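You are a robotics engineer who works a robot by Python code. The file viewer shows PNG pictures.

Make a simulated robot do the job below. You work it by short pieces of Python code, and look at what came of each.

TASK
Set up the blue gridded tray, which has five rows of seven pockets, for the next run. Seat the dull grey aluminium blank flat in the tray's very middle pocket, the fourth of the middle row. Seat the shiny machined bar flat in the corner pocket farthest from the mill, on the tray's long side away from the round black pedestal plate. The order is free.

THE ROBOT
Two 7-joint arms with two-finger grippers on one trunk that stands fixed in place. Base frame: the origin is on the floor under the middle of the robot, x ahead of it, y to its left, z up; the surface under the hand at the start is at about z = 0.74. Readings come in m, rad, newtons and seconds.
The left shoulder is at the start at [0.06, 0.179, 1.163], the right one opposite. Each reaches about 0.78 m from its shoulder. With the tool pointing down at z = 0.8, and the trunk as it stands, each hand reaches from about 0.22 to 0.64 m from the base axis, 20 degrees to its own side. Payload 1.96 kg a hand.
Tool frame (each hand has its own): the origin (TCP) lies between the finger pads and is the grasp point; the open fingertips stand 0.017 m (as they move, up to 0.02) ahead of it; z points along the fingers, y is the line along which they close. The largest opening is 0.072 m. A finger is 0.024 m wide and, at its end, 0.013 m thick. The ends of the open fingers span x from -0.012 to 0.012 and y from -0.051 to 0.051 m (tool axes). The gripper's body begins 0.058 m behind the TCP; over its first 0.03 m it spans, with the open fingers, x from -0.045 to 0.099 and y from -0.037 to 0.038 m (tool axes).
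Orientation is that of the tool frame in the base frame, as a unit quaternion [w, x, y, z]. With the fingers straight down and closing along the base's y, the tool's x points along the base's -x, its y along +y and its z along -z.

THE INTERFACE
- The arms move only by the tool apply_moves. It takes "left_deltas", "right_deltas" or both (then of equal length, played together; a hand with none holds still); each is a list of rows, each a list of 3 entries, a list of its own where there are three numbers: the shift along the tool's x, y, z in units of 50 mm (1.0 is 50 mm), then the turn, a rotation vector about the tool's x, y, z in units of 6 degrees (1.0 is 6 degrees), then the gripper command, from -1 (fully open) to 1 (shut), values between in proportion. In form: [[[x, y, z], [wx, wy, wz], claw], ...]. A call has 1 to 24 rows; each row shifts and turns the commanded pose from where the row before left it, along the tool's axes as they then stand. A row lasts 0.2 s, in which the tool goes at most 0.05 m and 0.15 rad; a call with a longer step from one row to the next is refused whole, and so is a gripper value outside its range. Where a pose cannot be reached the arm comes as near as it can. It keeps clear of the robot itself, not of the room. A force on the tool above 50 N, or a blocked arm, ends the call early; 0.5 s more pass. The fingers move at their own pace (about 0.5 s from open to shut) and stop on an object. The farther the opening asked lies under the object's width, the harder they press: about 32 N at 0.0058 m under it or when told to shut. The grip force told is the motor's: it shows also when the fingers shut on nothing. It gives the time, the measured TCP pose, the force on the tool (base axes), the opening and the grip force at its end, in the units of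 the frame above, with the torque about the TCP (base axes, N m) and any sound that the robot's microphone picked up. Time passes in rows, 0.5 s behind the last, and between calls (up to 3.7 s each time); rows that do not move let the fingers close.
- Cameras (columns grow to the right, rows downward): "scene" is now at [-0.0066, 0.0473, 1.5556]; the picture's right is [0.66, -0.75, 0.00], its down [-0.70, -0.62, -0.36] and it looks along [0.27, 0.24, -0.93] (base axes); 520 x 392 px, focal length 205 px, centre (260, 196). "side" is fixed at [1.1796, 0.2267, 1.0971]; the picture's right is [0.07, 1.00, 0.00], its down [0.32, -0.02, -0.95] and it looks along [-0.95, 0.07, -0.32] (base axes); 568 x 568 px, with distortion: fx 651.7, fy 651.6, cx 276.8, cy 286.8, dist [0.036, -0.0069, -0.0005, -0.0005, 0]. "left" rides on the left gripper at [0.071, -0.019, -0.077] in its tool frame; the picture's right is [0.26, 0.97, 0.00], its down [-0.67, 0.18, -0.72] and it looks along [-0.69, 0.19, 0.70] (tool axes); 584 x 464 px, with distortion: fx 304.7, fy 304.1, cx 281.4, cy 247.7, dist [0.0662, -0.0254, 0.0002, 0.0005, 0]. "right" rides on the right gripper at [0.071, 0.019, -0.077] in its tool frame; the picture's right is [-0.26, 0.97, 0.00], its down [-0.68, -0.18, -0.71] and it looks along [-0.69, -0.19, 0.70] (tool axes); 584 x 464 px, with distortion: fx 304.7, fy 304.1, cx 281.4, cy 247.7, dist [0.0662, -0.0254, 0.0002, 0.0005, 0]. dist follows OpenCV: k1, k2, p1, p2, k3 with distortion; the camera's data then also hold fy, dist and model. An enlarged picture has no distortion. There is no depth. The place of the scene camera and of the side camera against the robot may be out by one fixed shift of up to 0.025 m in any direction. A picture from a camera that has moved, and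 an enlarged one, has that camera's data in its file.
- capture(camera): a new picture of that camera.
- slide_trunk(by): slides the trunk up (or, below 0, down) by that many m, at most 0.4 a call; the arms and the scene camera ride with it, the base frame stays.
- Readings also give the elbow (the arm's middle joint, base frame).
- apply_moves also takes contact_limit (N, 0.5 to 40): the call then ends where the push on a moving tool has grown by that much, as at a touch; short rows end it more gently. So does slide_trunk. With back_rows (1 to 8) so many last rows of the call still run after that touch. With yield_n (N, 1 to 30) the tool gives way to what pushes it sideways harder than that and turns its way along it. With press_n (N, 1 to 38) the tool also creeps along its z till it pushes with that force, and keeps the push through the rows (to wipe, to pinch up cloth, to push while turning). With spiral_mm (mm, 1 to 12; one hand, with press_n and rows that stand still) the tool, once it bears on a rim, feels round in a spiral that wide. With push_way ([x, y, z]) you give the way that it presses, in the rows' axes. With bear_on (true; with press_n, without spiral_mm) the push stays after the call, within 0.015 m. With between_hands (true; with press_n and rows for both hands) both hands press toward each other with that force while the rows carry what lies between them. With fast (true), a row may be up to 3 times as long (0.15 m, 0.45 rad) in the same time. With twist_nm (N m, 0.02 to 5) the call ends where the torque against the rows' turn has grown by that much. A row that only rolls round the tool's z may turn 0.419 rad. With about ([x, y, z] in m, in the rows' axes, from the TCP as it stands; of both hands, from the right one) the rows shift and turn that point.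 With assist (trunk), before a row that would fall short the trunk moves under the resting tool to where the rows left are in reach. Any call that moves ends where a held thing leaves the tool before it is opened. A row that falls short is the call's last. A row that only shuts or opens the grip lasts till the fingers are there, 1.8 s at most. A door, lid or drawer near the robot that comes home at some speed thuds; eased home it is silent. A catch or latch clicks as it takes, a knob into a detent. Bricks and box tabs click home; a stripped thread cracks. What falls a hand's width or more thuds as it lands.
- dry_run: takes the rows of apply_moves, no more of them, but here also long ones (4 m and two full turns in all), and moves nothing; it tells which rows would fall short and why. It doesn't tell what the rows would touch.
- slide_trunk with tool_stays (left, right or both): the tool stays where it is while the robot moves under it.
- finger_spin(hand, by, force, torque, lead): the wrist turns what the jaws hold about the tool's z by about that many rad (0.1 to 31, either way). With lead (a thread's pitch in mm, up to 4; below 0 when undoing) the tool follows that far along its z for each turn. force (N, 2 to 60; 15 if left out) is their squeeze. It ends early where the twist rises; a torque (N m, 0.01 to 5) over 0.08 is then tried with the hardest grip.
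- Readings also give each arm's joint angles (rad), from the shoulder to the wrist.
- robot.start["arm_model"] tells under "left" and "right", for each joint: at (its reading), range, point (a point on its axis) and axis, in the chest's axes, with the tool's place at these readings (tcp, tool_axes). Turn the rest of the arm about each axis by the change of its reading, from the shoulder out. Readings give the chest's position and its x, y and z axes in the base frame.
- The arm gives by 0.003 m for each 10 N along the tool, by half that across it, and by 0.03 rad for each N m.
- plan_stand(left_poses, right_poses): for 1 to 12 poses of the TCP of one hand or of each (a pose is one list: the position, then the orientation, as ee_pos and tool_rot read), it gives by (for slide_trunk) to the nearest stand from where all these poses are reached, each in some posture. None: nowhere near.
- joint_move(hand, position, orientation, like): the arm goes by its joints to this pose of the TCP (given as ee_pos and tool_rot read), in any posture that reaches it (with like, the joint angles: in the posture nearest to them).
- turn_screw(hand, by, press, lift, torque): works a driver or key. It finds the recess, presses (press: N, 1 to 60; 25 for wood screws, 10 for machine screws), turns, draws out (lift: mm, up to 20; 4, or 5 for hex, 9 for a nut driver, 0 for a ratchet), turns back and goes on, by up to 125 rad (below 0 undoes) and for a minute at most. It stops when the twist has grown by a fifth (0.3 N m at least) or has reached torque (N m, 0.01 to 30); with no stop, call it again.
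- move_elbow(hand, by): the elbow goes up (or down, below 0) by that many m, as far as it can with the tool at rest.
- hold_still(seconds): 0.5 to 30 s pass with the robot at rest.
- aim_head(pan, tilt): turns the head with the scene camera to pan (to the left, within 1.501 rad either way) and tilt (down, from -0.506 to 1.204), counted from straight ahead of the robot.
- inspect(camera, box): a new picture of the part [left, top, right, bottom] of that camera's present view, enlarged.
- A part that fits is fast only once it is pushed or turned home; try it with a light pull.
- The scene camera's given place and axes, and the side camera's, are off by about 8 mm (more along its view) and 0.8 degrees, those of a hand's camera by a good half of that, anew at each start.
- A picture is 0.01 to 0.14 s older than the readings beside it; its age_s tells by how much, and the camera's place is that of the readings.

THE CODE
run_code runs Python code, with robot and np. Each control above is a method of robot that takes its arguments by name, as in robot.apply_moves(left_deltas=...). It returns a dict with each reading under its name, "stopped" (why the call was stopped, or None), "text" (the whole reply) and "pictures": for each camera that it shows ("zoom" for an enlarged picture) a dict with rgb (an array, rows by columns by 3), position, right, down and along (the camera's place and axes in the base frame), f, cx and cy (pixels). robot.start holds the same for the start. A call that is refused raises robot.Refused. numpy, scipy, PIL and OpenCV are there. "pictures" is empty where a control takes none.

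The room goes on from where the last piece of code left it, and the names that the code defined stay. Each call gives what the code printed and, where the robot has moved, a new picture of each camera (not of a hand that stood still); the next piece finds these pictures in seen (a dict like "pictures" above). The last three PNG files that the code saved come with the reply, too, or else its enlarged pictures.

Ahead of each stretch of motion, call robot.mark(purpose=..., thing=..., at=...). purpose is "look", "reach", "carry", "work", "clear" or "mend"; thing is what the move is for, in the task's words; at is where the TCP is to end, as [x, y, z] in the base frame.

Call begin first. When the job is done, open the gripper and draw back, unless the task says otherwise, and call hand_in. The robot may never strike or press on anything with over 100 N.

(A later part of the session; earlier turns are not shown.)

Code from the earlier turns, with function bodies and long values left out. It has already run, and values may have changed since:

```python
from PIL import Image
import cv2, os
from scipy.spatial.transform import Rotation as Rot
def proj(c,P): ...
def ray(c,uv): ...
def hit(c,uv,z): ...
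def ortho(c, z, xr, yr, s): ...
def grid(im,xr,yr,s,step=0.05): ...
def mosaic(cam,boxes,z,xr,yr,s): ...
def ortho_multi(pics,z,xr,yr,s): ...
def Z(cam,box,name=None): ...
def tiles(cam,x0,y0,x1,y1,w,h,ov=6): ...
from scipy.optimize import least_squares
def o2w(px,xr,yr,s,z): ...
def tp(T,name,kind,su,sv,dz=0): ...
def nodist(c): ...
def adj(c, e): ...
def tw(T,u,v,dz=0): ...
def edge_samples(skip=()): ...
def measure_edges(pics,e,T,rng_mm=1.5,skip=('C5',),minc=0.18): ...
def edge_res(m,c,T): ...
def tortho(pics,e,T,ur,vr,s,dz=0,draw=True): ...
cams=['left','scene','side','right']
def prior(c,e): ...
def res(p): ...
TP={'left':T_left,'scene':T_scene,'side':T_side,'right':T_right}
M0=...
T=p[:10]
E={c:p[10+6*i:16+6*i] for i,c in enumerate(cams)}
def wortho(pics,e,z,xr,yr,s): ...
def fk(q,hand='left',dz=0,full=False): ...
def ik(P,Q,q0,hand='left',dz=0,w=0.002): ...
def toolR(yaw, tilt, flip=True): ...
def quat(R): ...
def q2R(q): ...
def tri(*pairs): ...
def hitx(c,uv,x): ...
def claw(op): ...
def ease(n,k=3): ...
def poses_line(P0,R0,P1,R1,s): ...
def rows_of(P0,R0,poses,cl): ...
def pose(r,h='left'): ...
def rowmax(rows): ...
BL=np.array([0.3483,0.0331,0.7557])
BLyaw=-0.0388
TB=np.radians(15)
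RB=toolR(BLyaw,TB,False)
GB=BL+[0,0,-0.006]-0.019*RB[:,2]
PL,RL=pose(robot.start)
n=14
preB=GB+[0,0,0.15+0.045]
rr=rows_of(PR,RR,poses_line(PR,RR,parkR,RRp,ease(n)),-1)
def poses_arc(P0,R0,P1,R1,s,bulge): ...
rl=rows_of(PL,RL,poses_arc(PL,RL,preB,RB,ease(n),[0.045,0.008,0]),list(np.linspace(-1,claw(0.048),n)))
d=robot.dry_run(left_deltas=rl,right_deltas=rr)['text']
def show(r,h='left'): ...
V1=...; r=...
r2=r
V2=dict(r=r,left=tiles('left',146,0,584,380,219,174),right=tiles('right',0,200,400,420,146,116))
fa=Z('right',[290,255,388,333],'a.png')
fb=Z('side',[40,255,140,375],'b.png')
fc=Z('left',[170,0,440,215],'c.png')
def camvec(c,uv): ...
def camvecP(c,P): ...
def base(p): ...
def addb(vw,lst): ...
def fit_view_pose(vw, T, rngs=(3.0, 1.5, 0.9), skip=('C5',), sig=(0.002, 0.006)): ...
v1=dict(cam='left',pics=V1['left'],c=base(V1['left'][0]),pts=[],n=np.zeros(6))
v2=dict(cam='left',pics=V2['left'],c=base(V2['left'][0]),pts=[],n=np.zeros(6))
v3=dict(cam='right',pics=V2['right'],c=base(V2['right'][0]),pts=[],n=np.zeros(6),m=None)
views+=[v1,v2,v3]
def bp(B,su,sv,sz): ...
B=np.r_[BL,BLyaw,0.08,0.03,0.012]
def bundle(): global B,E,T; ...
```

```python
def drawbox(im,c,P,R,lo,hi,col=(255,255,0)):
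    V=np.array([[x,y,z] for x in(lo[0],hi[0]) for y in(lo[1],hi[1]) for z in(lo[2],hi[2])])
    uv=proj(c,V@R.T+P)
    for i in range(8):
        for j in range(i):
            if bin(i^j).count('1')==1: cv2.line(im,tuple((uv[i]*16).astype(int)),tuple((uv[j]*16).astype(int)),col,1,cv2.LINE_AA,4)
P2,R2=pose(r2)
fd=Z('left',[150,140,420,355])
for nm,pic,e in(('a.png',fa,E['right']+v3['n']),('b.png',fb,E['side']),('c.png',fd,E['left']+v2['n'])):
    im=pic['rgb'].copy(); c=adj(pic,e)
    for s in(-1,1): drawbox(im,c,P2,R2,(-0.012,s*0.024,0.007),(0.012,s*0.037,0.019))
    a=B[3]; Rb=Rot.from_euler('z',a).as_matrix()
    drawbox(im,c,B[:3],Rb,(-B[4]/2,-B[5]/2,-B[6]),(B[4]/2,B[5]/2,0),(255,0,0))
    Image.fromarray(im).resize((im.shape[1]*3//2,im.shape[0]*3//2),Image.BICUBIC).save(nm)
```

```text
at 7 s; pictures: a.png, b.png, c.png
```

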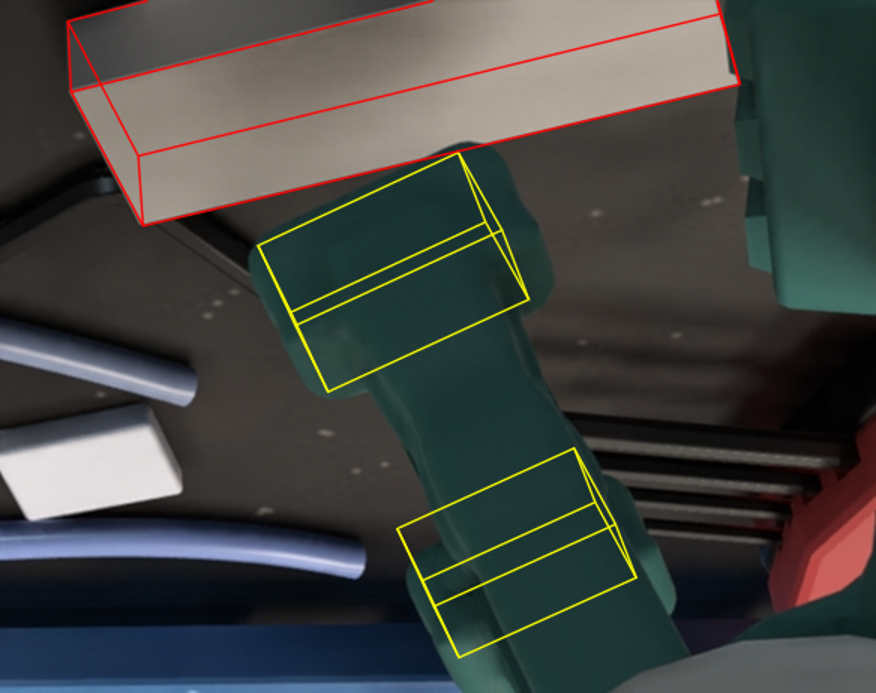

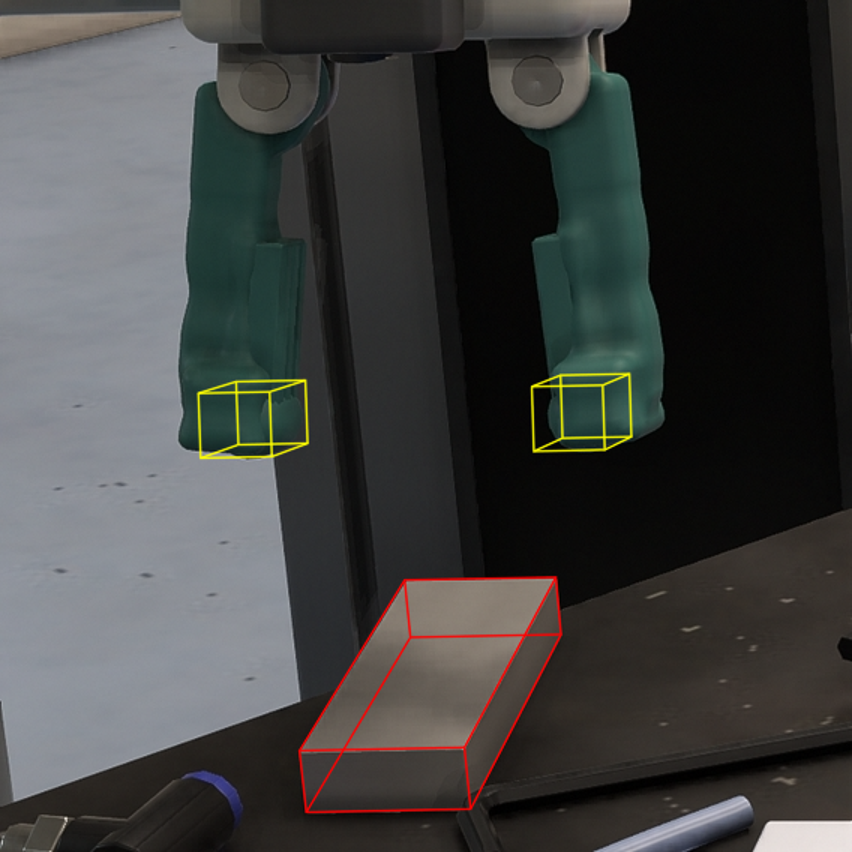

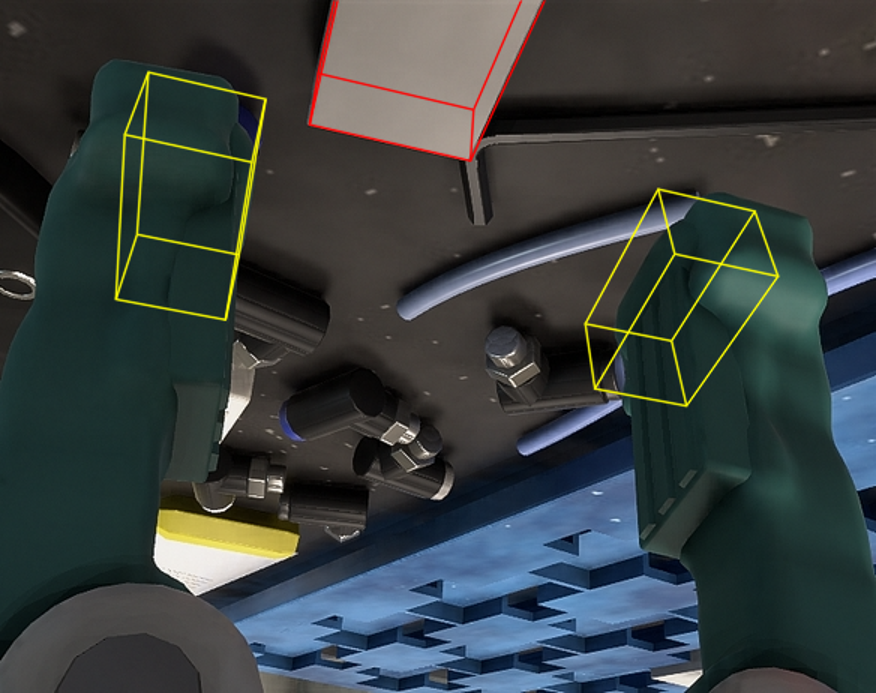

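```python
RB=toolR(B[3],TB,False)
GB=np.array([B[0]+0.002,B[1]-0.0006,B[2]+0.0144])
P,R=pose(r2)
s=ease(6,2)
ps=poses_line(P,R,GB,RB,s)
ps=[(np.r_[P[:2]+(GB[:2]-P[:2])*min(1,t*1.5),p[2]],q) for (p,q),t in zip(ps,s)]
rows=rows_of(P,R,ps,list(np.linspace(claw(0.048),claw(0.040),6)))
robot.mark(purpose='reach',thing='dull grey aluminium blank',at=[float(x) for x in GB])
r3=robot.apply_moves(left_deltas=rows); show(r3); print(GB,quat(RB))
fa=Z('right',[280,225,378,303],'a.png')
fb=Z('side',[45,290,140,385],'b.png')
fc=Z('left',[140,70,440,308],'c.png')
```

```text
{'stopped': None, 'time': 9.1, 'left_ee_pos': [0.3471, 0.0299, 0.7668], 'left_tool_rot': [0.129, 0.021, 0.991, -0.003], 'left_contact_force': [1.3, -0.3, 0.0], 'left_moment': [0.0, -0.02, 0.02], 'left_opening': 0.0401, 'left_finger_force': 0.7, 'left_joint angles': [-0.73, 0.485, -0.183, 2.367, -0.592, 0.084, 1.121], 'left_elbow': [0.181, 0.0801, 1.2357], 'chest position': [0.0017, -0.0002, 1.0135]}
[0.3488 0.0309 0.7664] [0.1304993682322065, 0.020098983225115177, 0.9912411129578165, -0.002646081340553586]
at 9 s; pictures: scene, left, side, a.png, b.png, c.png
```

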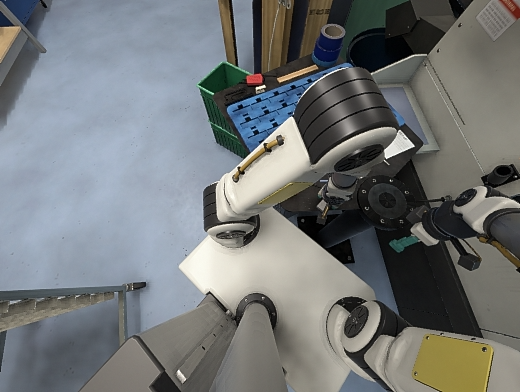

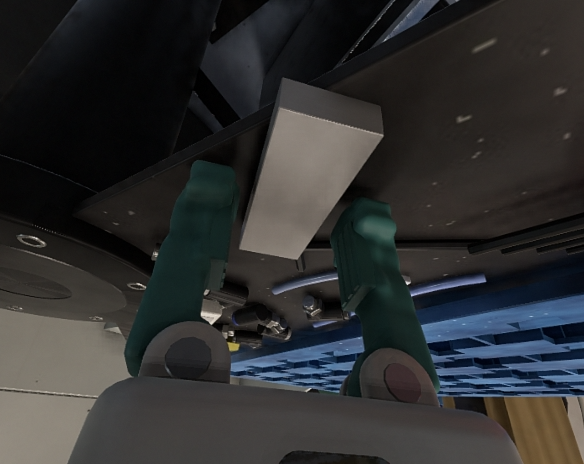

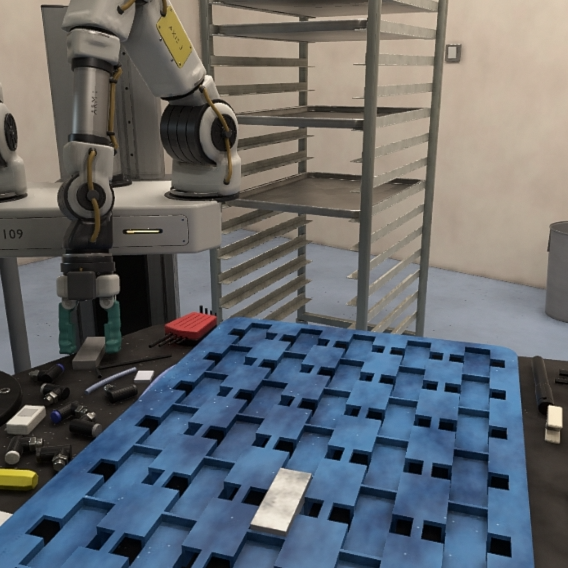

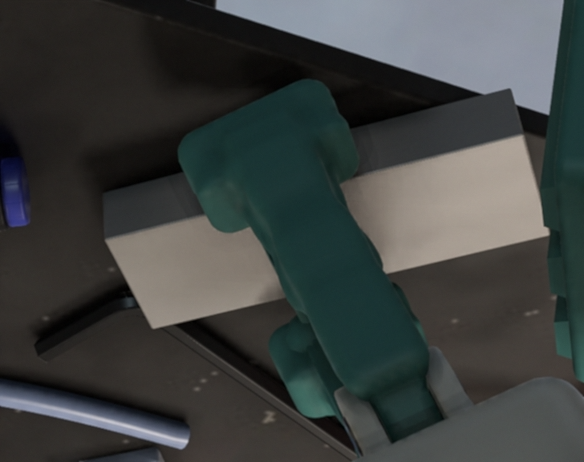

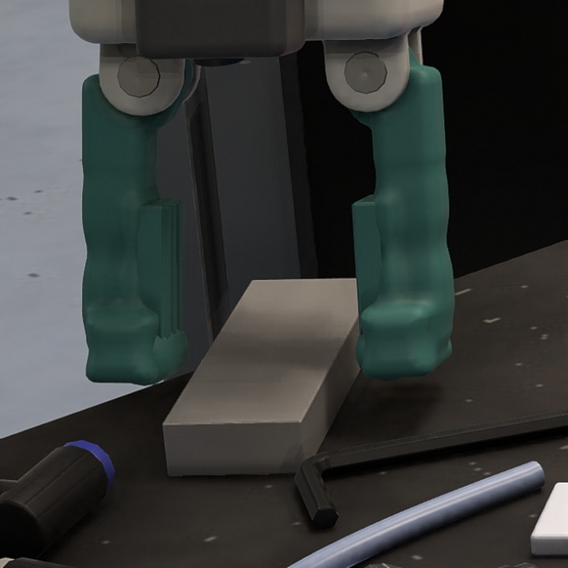

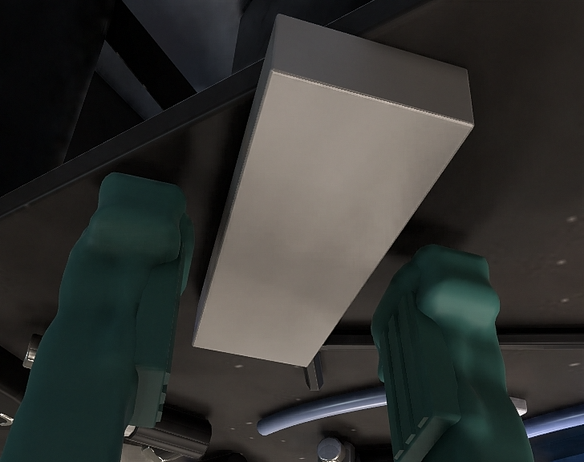

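```python
P3,R3=pose(r3)
for nm,pic,e in(('a.png',fa,E['right']+v3['n']),('b.png',fb,E['side']),('c.png',fc,E['left'])):
    im=pic['rgb'].copy(); c=adj(pic,e)
    for s in(-1,1): drawbox(im,c,P3,R3,(-0.012,s*0.022,0.007),(0.012,s*0.035,0.0195))
    a=B[3]; Rb=Rot.from_euler('z',a).as_matrix()
    drawbox(im,c,B[:3],Rb,(-B[4]/2,-B[5]/2,-B[6]),(B[4]/2,B[5]/2,0),(255,0,0))
    Image.fromarray(im).resize((im.shape[1]*3//2,im.shape[0]*3//2),Image.BICUBIC).save(nm)
```

```text
at 9 s; pictures: a.png, b.png, c.png
```

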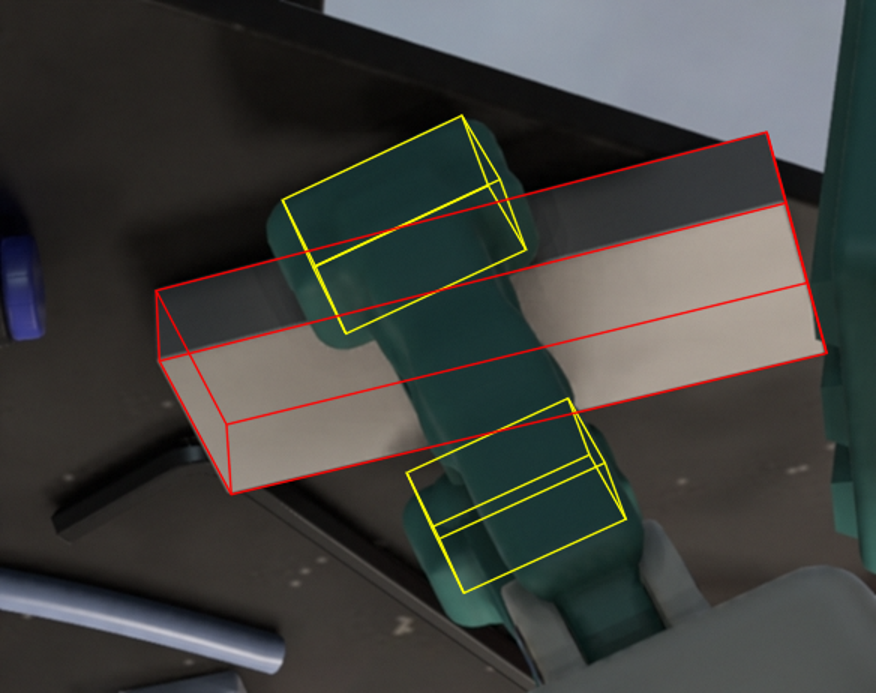

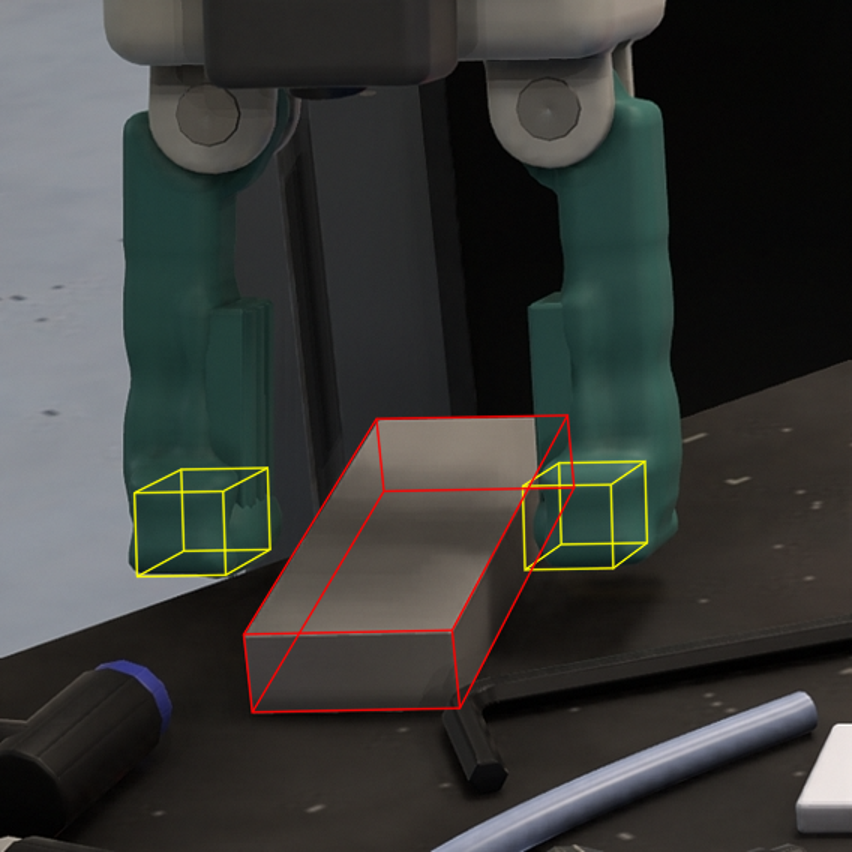

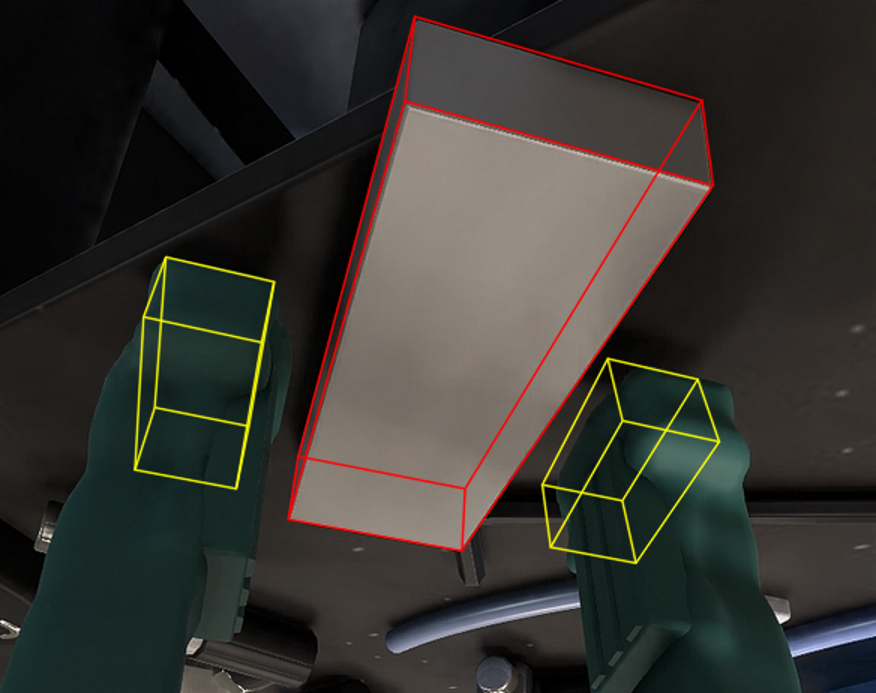

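```python
robot.mark(purpose='reach',thing='dull grey aluminium blank',at=[float(x) for x in P3])
r4=robot.apply_moves(left_deltas=[[[0,0,0],[0,0,0],claw(0.016)]]); show(r4)
fa=Z('right',[280,225,378,303],'a.png')
fb=Z('side',[45,290,140,385],'b.png')
fc=Z('left',[140,70,440,308],'c.png')
```

```text
{'stopped': None, 'time': 9.7, 'left_ee_pos': [0.3471, 0.03, 0.7667], 'left_tool_rot': [0.129, 0.021, 0.991, -0.003], 'left_contact_force': [1.0, -0.4, 1.4], 'left_mean force': [-0.13, -0.62, 0.92], 'left_moment': [-0.01, -0.01, -0.01], 'left_opening': 0.03, 'left_finger_force': 31.9, 'left_joint angles': [-0.726, 0.487, -0.182, 2.367, -0.593, 0.084, 1.121], 'left_elbow': [0.181, 0.0801, 1.2357], 'chest position': [0.0015, -0.0004, 1.0135]}
at 10 s; pictures: scene, left, side, a.png, b.png, c.png
```

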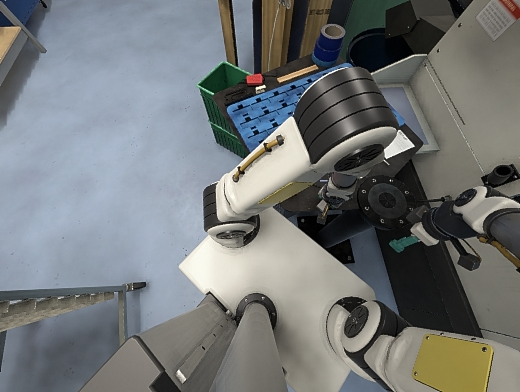

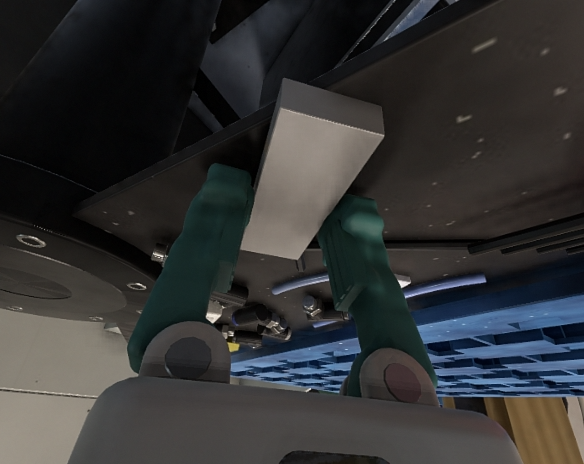

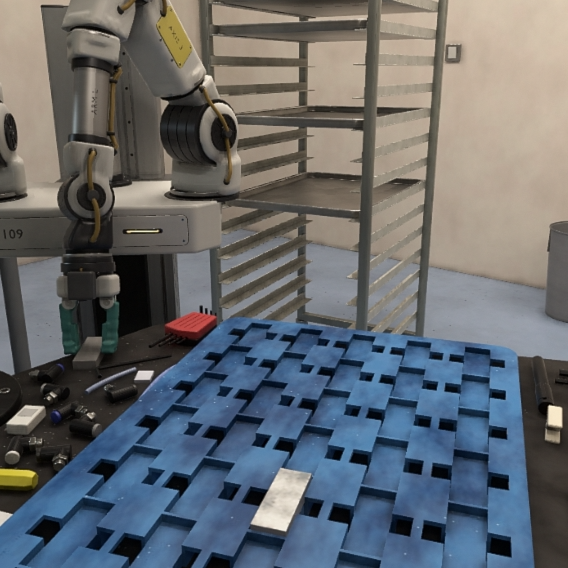

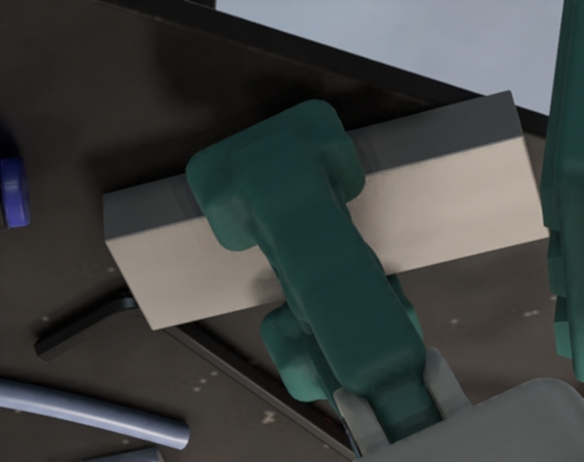

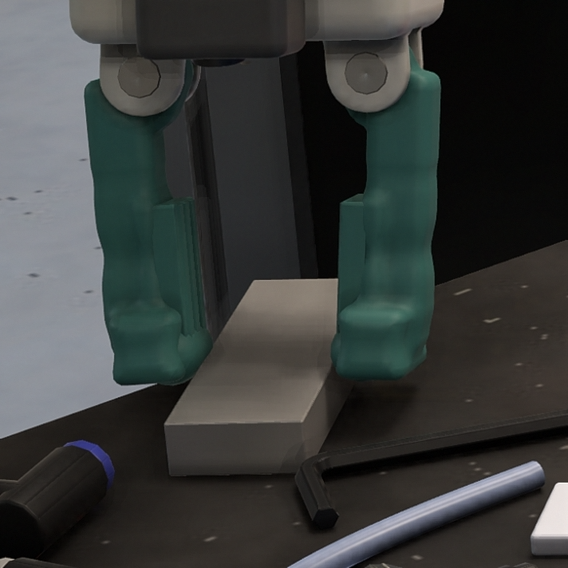

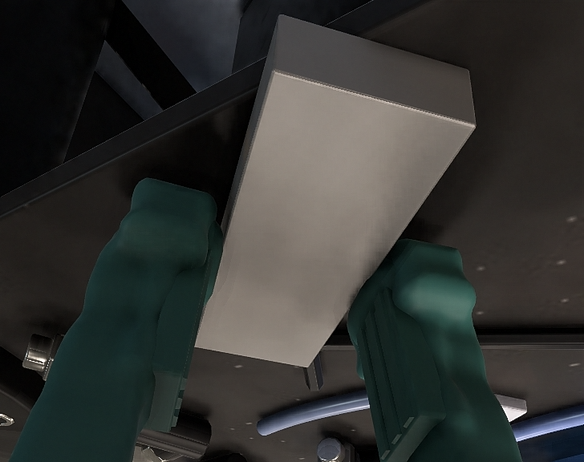

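```python
def Rz(a): return Rot.from_euler('z',a).as_matrix()
P4,R4=pose(r4)
inP=R4.T@(B[:3]+[0,0.0003,0]-P4); inR=R4.T@Rz(B[3])   # the part's top centre and axes in the tool
def tool_for(Pp,Rp,inP,inR):
    R=Rp@inR.T; return Pp-R@inP,R
def bez(pts,t):
    pts=[np.array(p,float) for p in pts]
    while len(pts)>1: pts=[a*(1-t)+b*t for a,b in zip(pts[:-1],pts[1:])]
    return pts[0]
def poses_bez(pts,R0,R1,n,k=3,rs=(0.15,0.85)):
    tt=np.linspace(0,1,400); C=np.array([bez(pts,t) for t in tt]); L=np.r_[0,np.cumsum(np.linalg.norm(np.diff(C,axis=0),axis=1))]; L/=L[-1]
    rv=Rot.from_matrix(R0.T@R1).as_rotvec(); out=[]
    for s in ease(n,k):
        a=np.clip((s-rs[0])/(rs[1]-rs[0]),0,1); a=a*a*(3-2*a)
        out.append((bez(pts,np.interp(s,L,tt)),R0@Rot.from_rotvec(rv*a).as_matrix()))
    return out
Ph,Rh=tool_for(tw(T,0,0,0.012+B[6]),Rz(T[3]),inP,inR); print(Ph)
ps=poses_bez([P4,P4+[0,0,0.09],P4+[0.02,0.02,0.09],Ph+[-0.05,-0.05,0.045],Ph+[0,0,0.035],Ph],R4,Rh,20,4)
for p,_ in ps: print(p.round(3),end=' ')
GRIP=claw(0.016)
rows=rows_of(P4,R4,ps,GRIP); print(rowmax(rows))
d=robot.dry_run(left_deltas=rows)['text']; print(d)
if d.startswith('every row'):
    robot.mark(purpose='carry',thing='dull grey aluminium blank',at=[float(x) for x in Ph])
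    r5=robot.apply_moves(left_deltas=rows); show(r5); print(quat(Rh))
    fb=Z('side',[250,365,380,495],'b.png')
    fc=Z('left',[140,70,440,308],'c.png')
```

```text
[0.6293 0.2905 0.7986]
[0.347 0.03  0.773] [0.348 0.031 0.786] [0.351 0.034 0.805] [0.363 0.045 0.825] [0.381 0.061 0.835] [0.4   0.078 0.841] [0.419 0.096 0.843] [0.438 0.114 0.845] [0.457 0.131 0.845] [0.477 0.149 0.844] [0.496 0.166 0.843] [0.515 0.184 0.842] [0.534 0.202 0.84 ] [0.553 0.219 0.837] [0.572 0.237 0.834] [0.591 0.254 0.83 ] [0.61  0.272 0.823] [0.623 0.284 0.815] [0.629 0.29  0.805] [0.629 0.29  0.799] (np.float64(0.026117098738562355), np.float64(0.0431659976957757))
every row is in reach
{'stopped': None, 'time': 14.2, 'left_ee_pos': [0.6309, 0.2936, 0.8003], 'left_tool_rot': [0.127, 0.189, 0.974, -0.023], 'left_contact_force': [-0.5, 0.1, -2.0], 'left_moment': [-0.02, 0.03, -0.02], 'left_opening': 0.03, 'left_finger_force': 31.9, 'left_joint angles': [0.422, 1.094, 0.337, 1.042, -0.188, 0.827, -0.564], 'left_elbow': [0.3002, 0.274, 1.1079], 'chest position': [0.0017, -0.0002, 1.0141]}
[0.1266141101900707, 0.19121145960784394, 0.9730233193969222, -0.025152827380031436]
at 14 s; pictures: scene, left, side, b.png, c.png
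```

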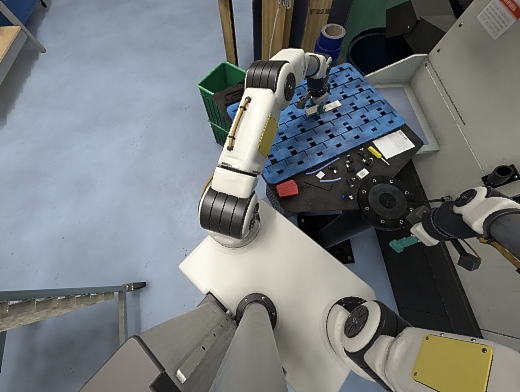

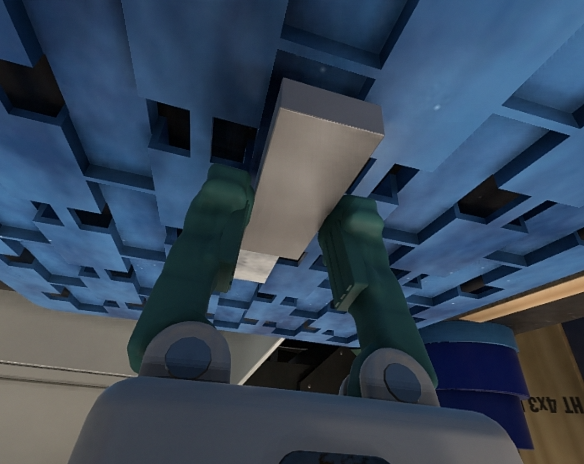

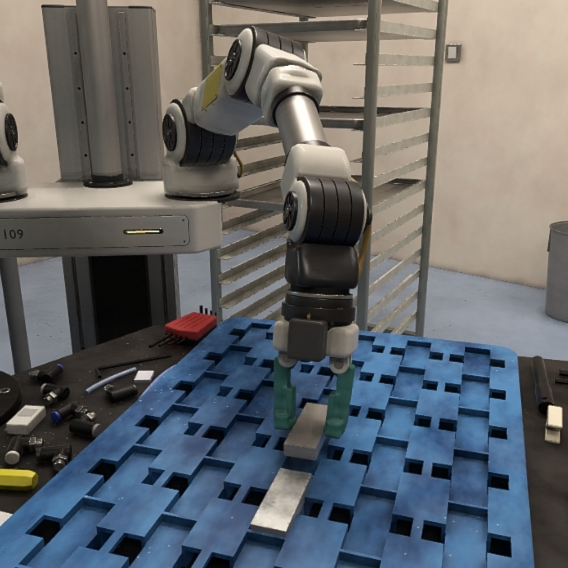

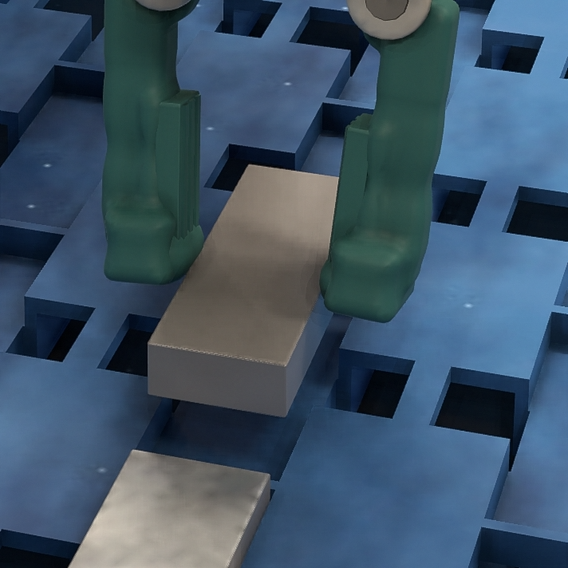

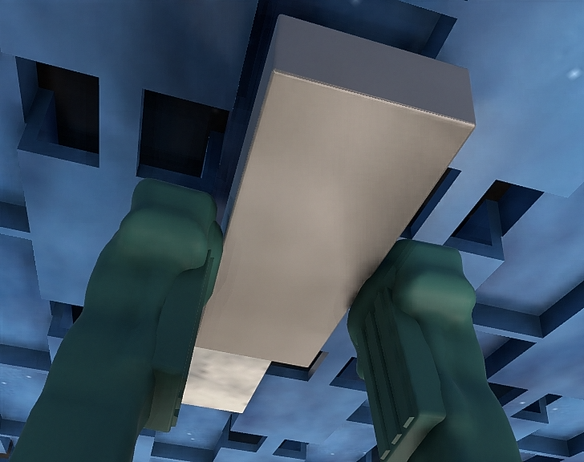

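```python
v5=dict(cam='left',pics=tiles('left',0,0,584,350,195,155),pts=[],n=np.zeros(6)); v5['c']=base(v5['pics'][0])
fit_view_pose(v5,T,(4,2,1.2,0.9),skip=('C5',),sig=(0.003,0.008))
s5=dict(cam='scene',pics=tiles('scene',260,70,410,190,87,65),pts=[],n=np.zeros(6)); s5['c']=base(s5['pics'][0])
fit_view_pose(s5,T,(4,2,1.2,0.9),skip=('C5','C4'),sig=(0.003,0.008))
fs=Z('scene',[280,80,367,145],'a.png')
fb=Z('side',[262,385,357,480],'b.png')
fc=Z('left',[225,65,400,275],'c.png')
```

```text
left 223 med mm 0.043 [ 0.0004 -0.0002 -0.0001 -0.0001 -0.0014  0.0009]
scene 373 med mm 0.039 [ 0.0001 -0.0001 -0.      0.0007  0.0001  0.0002]
at 14 s; pictures: a.png, b.png, c.png
```

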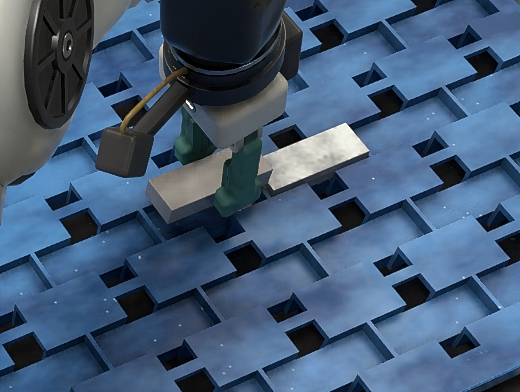

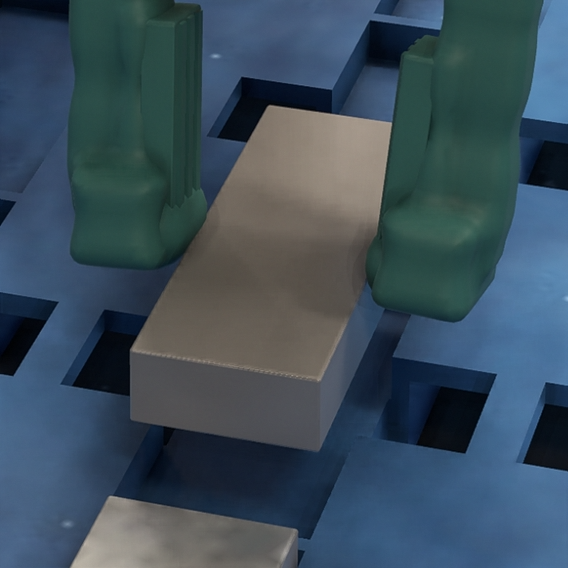

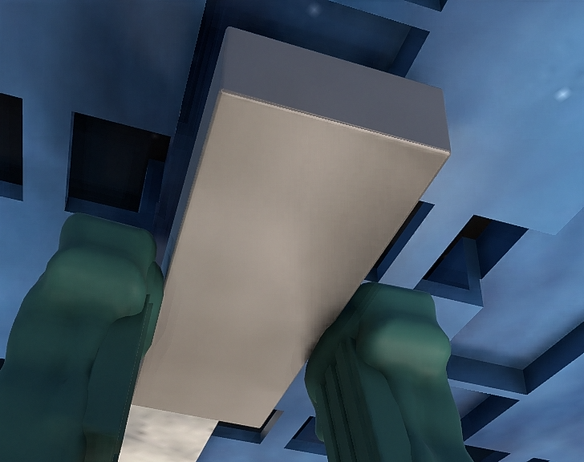

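```python
def corner(x,dims,su,sv,sz):
    R=Rot.from_euler('xyz',x[3:6]).as_matrix()
    return x[:3]+R@np.array([su*dims[0]/2,sv*dims[1]/2,-sz*dims[2]])
def t2w(p): return tw(T,p[0],p[1],p[2])
def fit_part(obsl,x0,dims0,sd=0.0005):
    def rs(p):
        r=[(p[6:]-dims0)/sd]
        for c,l,w in obsl:
            for su,sv,sz,a,b in l: r.append((proj(c,t2w(corner(p[:6],p[6:],su,sv,sz)))-[a,b])/w)
        return np.concatenate(r)
    f=least_squares(rs,np.r_[x0,dims0],x_scale=0.01)
    print('pose mm',f.x[:3]*1e3,'deg',np.degrees(f.x[3:6]),'dims',f.x[6:]*1e3,'res',np.abs(f.fun).max().round(2))
    print('  sd',np.sqrt(np.diag(np.linalg.inv(f.jac.T@f.jac)))[:6]*[1e3,1e3,1e3,57,57,57])
    return f.x[:6],f.x[6:]
def drawpart(pic,c,x,dims,name,k=1.5):
    im=np.array(Image.fromarray(pic['rgb']).resize((int(pic['rgb'].shape[1]*k),int(pic['rgb'].shape[0]*k)),Image.BICUBIC))
    c=dict(c); c['f']*=k; c['cx']=(c['cx']+.5)*k-.5; c['cy']=(c['cy']+.5)*k-.5
    drawbox(im,c,t2w(x[:3]),Rz(T[3])@Rot.from_euler('xyz',x[3:6]).as_matrix(),(-dims[0]/2,-dims[1]/2,-dims[2]),(dims[0]/2,dims[1]/2,0),(255,0,0))
    pu,pv,L,W,n,nd=T[4:10]
    for j in range(-2,3):
        for i in range(-3,4):
            pts=[(L/2,W/2),(n/2,W/2),(n/2,W/2+nd),(-n/2,W/2+nd),(-n/2,W/2),(-L/2,W/2)]; pts+=[(-a,-b) for a,b in pts]
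            q=proj(c,np.array([tw(T,i*pu+a,j*pv+b) for a,b in pts]))
            if np.abs(q).max()<5000: cv2.polylines(im,[(q*16).round().astype(np.int32)],True,(255,255,0),1,cv2.LINE_AA,4)
    Image.fromarray(im).save(name)
cS=adj(fb,E['side']+views[2]['n']); cL=adj(fc,E['left']+v5['n']); cC=adj(fs,E['scene']+s5['n'])
ob=[(cS,[(1,-1,0,130,349),(1,1,0,321,379),(1,-1,1,131,420),(1,1,1,319,452),(-1,-1,0,268,105)],1.0),
    (cL,[(-1,-1,0,221,90),(-1,1,0,450,152),(-1,-1,1,228,26),(-1,1,1,443,89),(1,1,0,261,427)],1.0),
    (cC,[(-1,1,0,147,181),(-1,-1,0,171,210),(-1,-1,1,168,224),(1,-1,0,272,169)],1.0)]
xb,db=fit_part(ob,[0,0,0.025,0,0,0],B[4:7])
drawpart(fs,cC,xb,db,'a.png',2); drawpart(fb,cS,xb,db,'b.png'); drawpart(fc,cL,xb,db,'c.png')
```

```text
pose mm [-1.8508  1.5464 25.7877] deg [0.1367 0.0351 0.1659] dims [80.4403 29.6725 12.4035] res 1.58
  sd [0.1018 0.0616 0.0954 0.2078 0.1373 0.0816]
at 14 s; pictures: a.png, b.png, c.png
```

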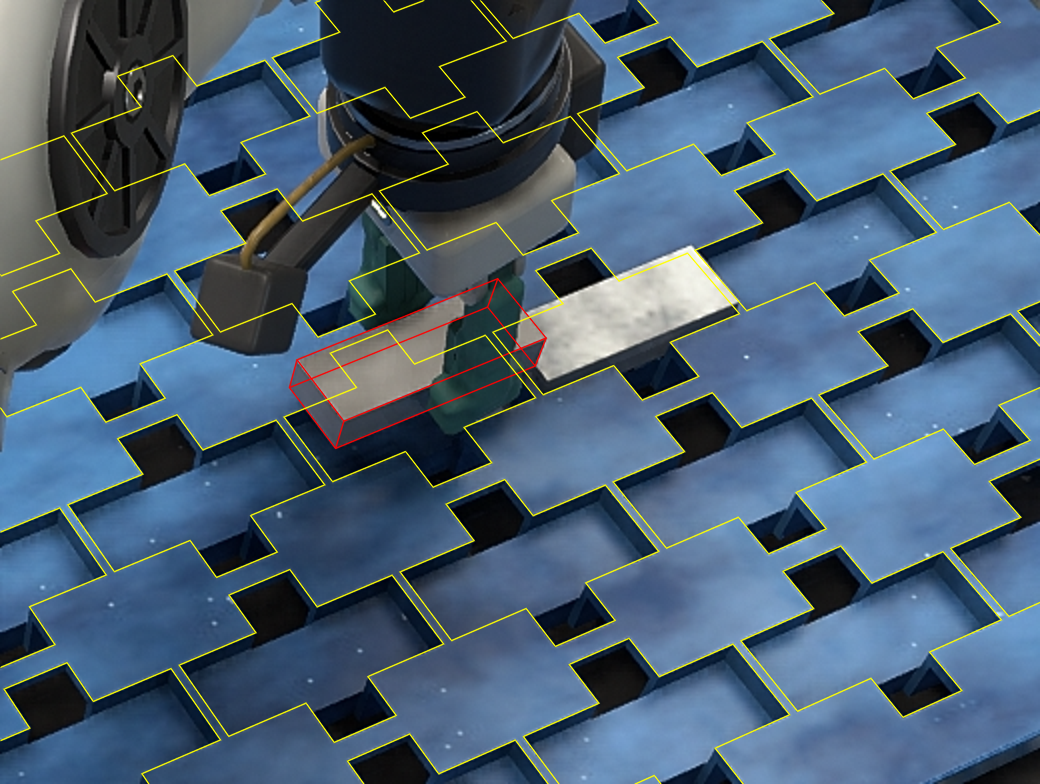

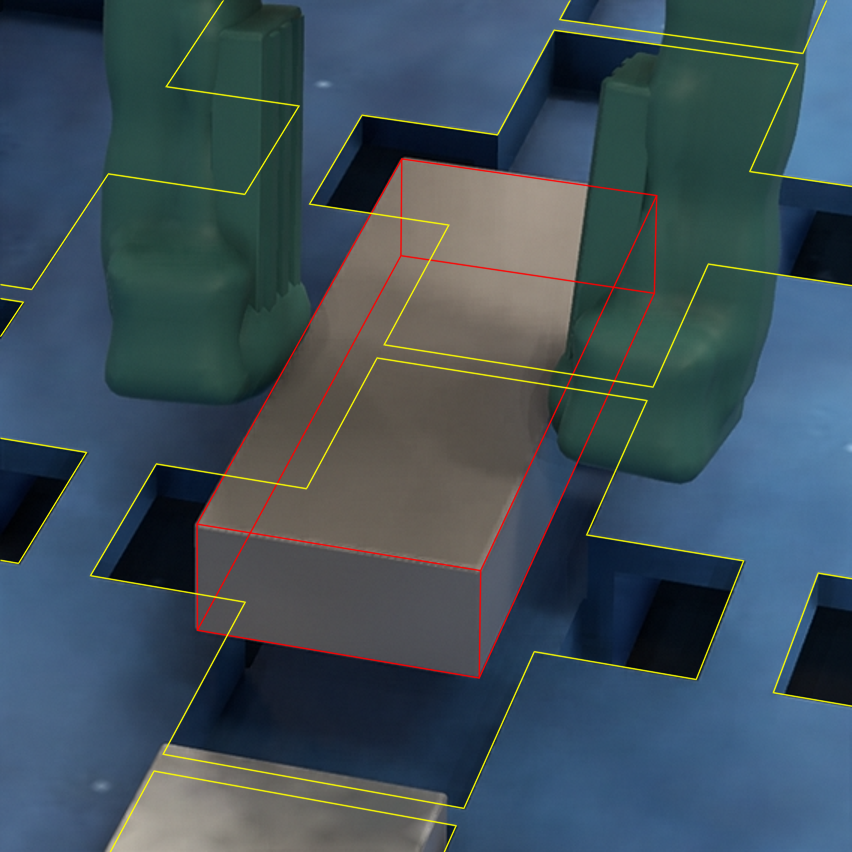

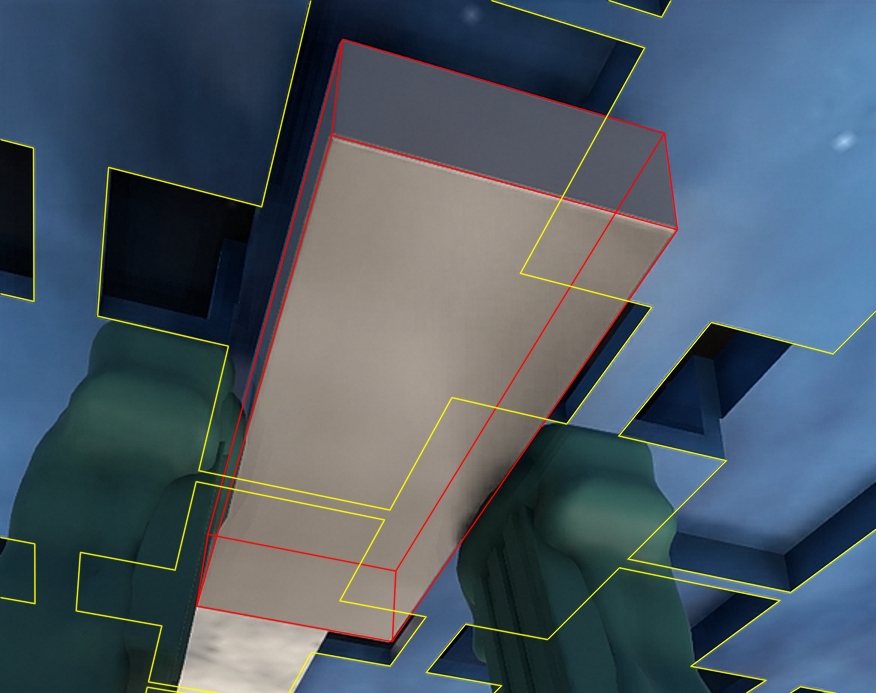

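```python
def part_move(r,x,goal,n,cl,lat_first=1.6,k=2):
    # rows that take the part from pose x (tray frame) to goal
    P,R=pose(r); Rt=Rz(T[3])
    Pp=t2w(x[:3]); Rp=Rt@Rot.from_euler('xyz',x[3:6]).as_matrix()
    iP=R.T@(Pp-P); iR=R.T@Rp
    P1,R1=tool_for(t2w(goal[:3]),Rt@Rot.from_euler('xyz',goal[3:6]).as_matrix(),iP,iR)
    s=ease(n,k); ps=[]
    for t in s:
        a=min(1,t*lat_first); p,q=poses_line(P,R,P1,R1,[a])[0]; p=p.copy(); p[2]=P[2]+(P1[2]-P[2])*t; ps.append((p,q))
    return rows_of(P,R,ps,cl),P1,R1
rows,P1,R1=part_move(r5,xb,np.array([0,0,0.0145,xb[3],xb[4],0]),4,GRIP)
robot.mark(purpose='carry',thing='dull grey aluminium blank',at=[float(x) for x in P1])
r6=robot.apply_moves(left_deltas=rows); show(r6); print(P1,quat(R1))
def left_view(skip=('C5',)):
    v=dict(cam='left',pics=tiles('left',0,0,584,350,195,155),pts=[],n=np.zeros(6)); v['c']=base(v['pics'][0])
    fit_view_pose(v,T,(3,2,1.2,0.9),skip=skip,sig=(0.003,0.008)); return v
v6=left_view()
fb=Z('side',[262,395,357,490],'b.png')
fc=Z('left',[225,65,400,275],'c.png')
```

```text
{'stopped': None, 'time': 16.0, 'left_ee_pos': [0.6314, 0.2893, 0.7871], 'left_tool_rot': [0.127, 0.189, 0.974, -0.023], 'left_contact_force': [-0.4, 0.6, -1.6], 'left_moment': [0.01, 0.0, 0.01], 'left_opening': 0.03, 'left_finger_force': 32.2, 'left_joint angles': [0.414, 1.117, 0.332, 1.037, -0.192, 0.808, -0.56], 'left_elbow': [0.2979, 0.2713, 1.1045], 'chest position': [0.0017, -0.0002, 1.0141]}
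[0.632  0.2915 0.789 ] [0.12689965225937347, 0.19030931668842704, 0.9732121657944651, -0.023171590098235474]
left 209 med mm 0.044 [ 0.0002 -0.0007 -0.0001 -0.0002 -0.0014 -0.0006]
at 16 s; pictures: scene, left, side, b.png, c.png
```

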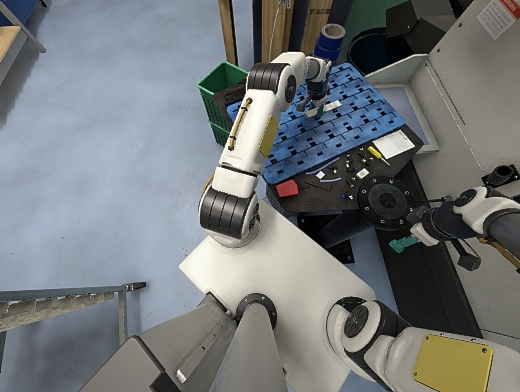

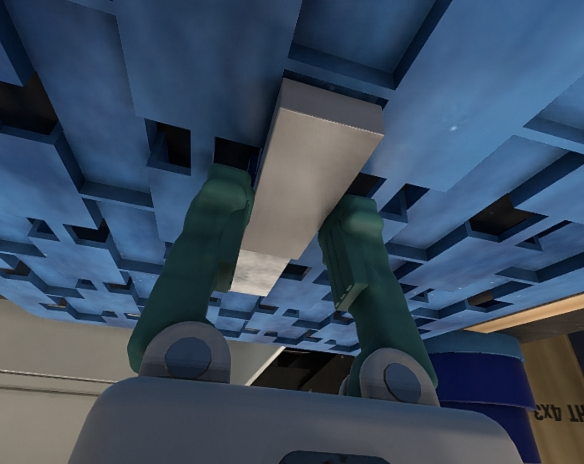

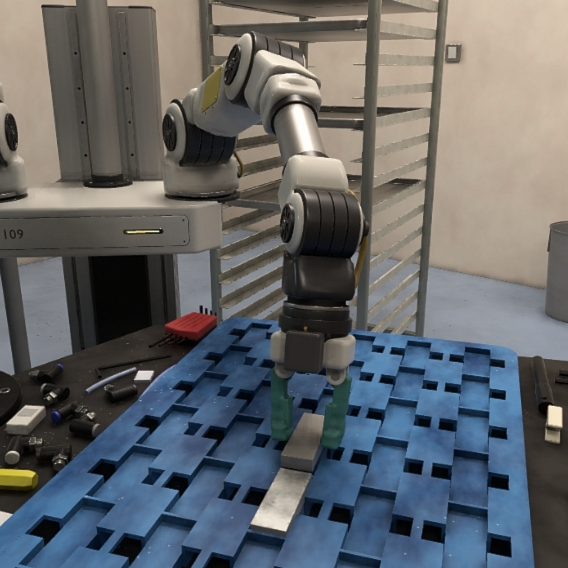

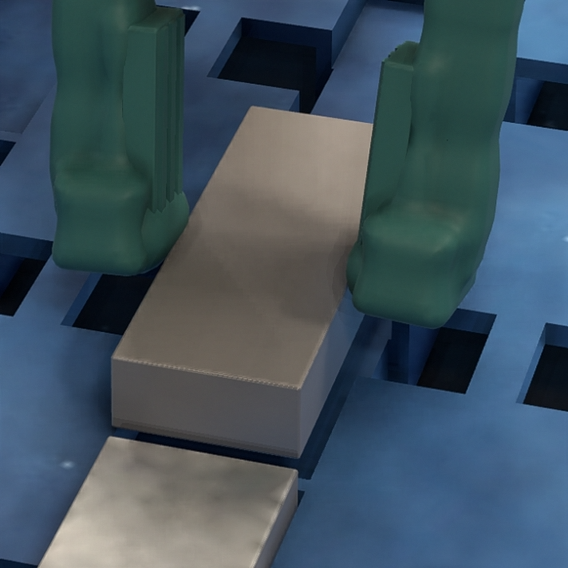

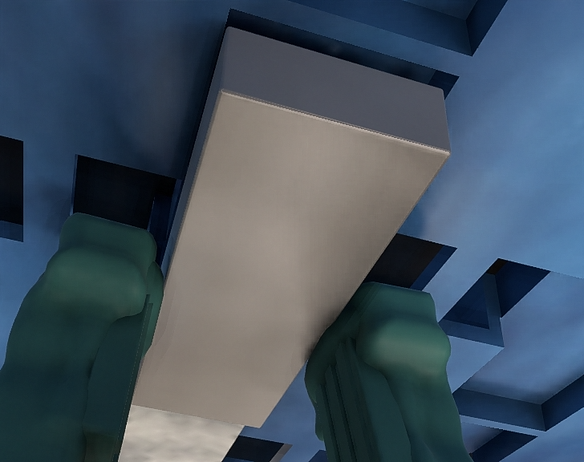

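```python
cS=adj(fb,E['side']+views[2]['n']); cL=adj(fc,E['left']+v6['n'])
LB=[(-1,-1,0,221,90),(-1,1,0,450,152),(-1,-1,1,228,26),(-1,1,1,443,89),(1,1,0,261,427)]
ob=[(cS,[(1,-1,0,111,357),(1,1,0,301,388),(1,-1,1,112,427),(1,1,1,299,459),(-1,-1,0,252,106)],1.0),(cL,LB,1.0)]
xb,db=fit_part(ob,xb,db,0.0002)
drawpart(fb,cS,xb,db,'b.png'); drawpart(fc,cL,xb,db,'c.png')
```

```text
pose mm [-0.2309 -0.9313 14.5263] deg [0.1157 0.0842 0.1017] dims [80.4709 29.6619 12.3686] res 1.38
  sd [0.0949 0.062  0.0869 0.2107 0.1401 0.0755]
at 16 s; pictures: b.png, c.png
```

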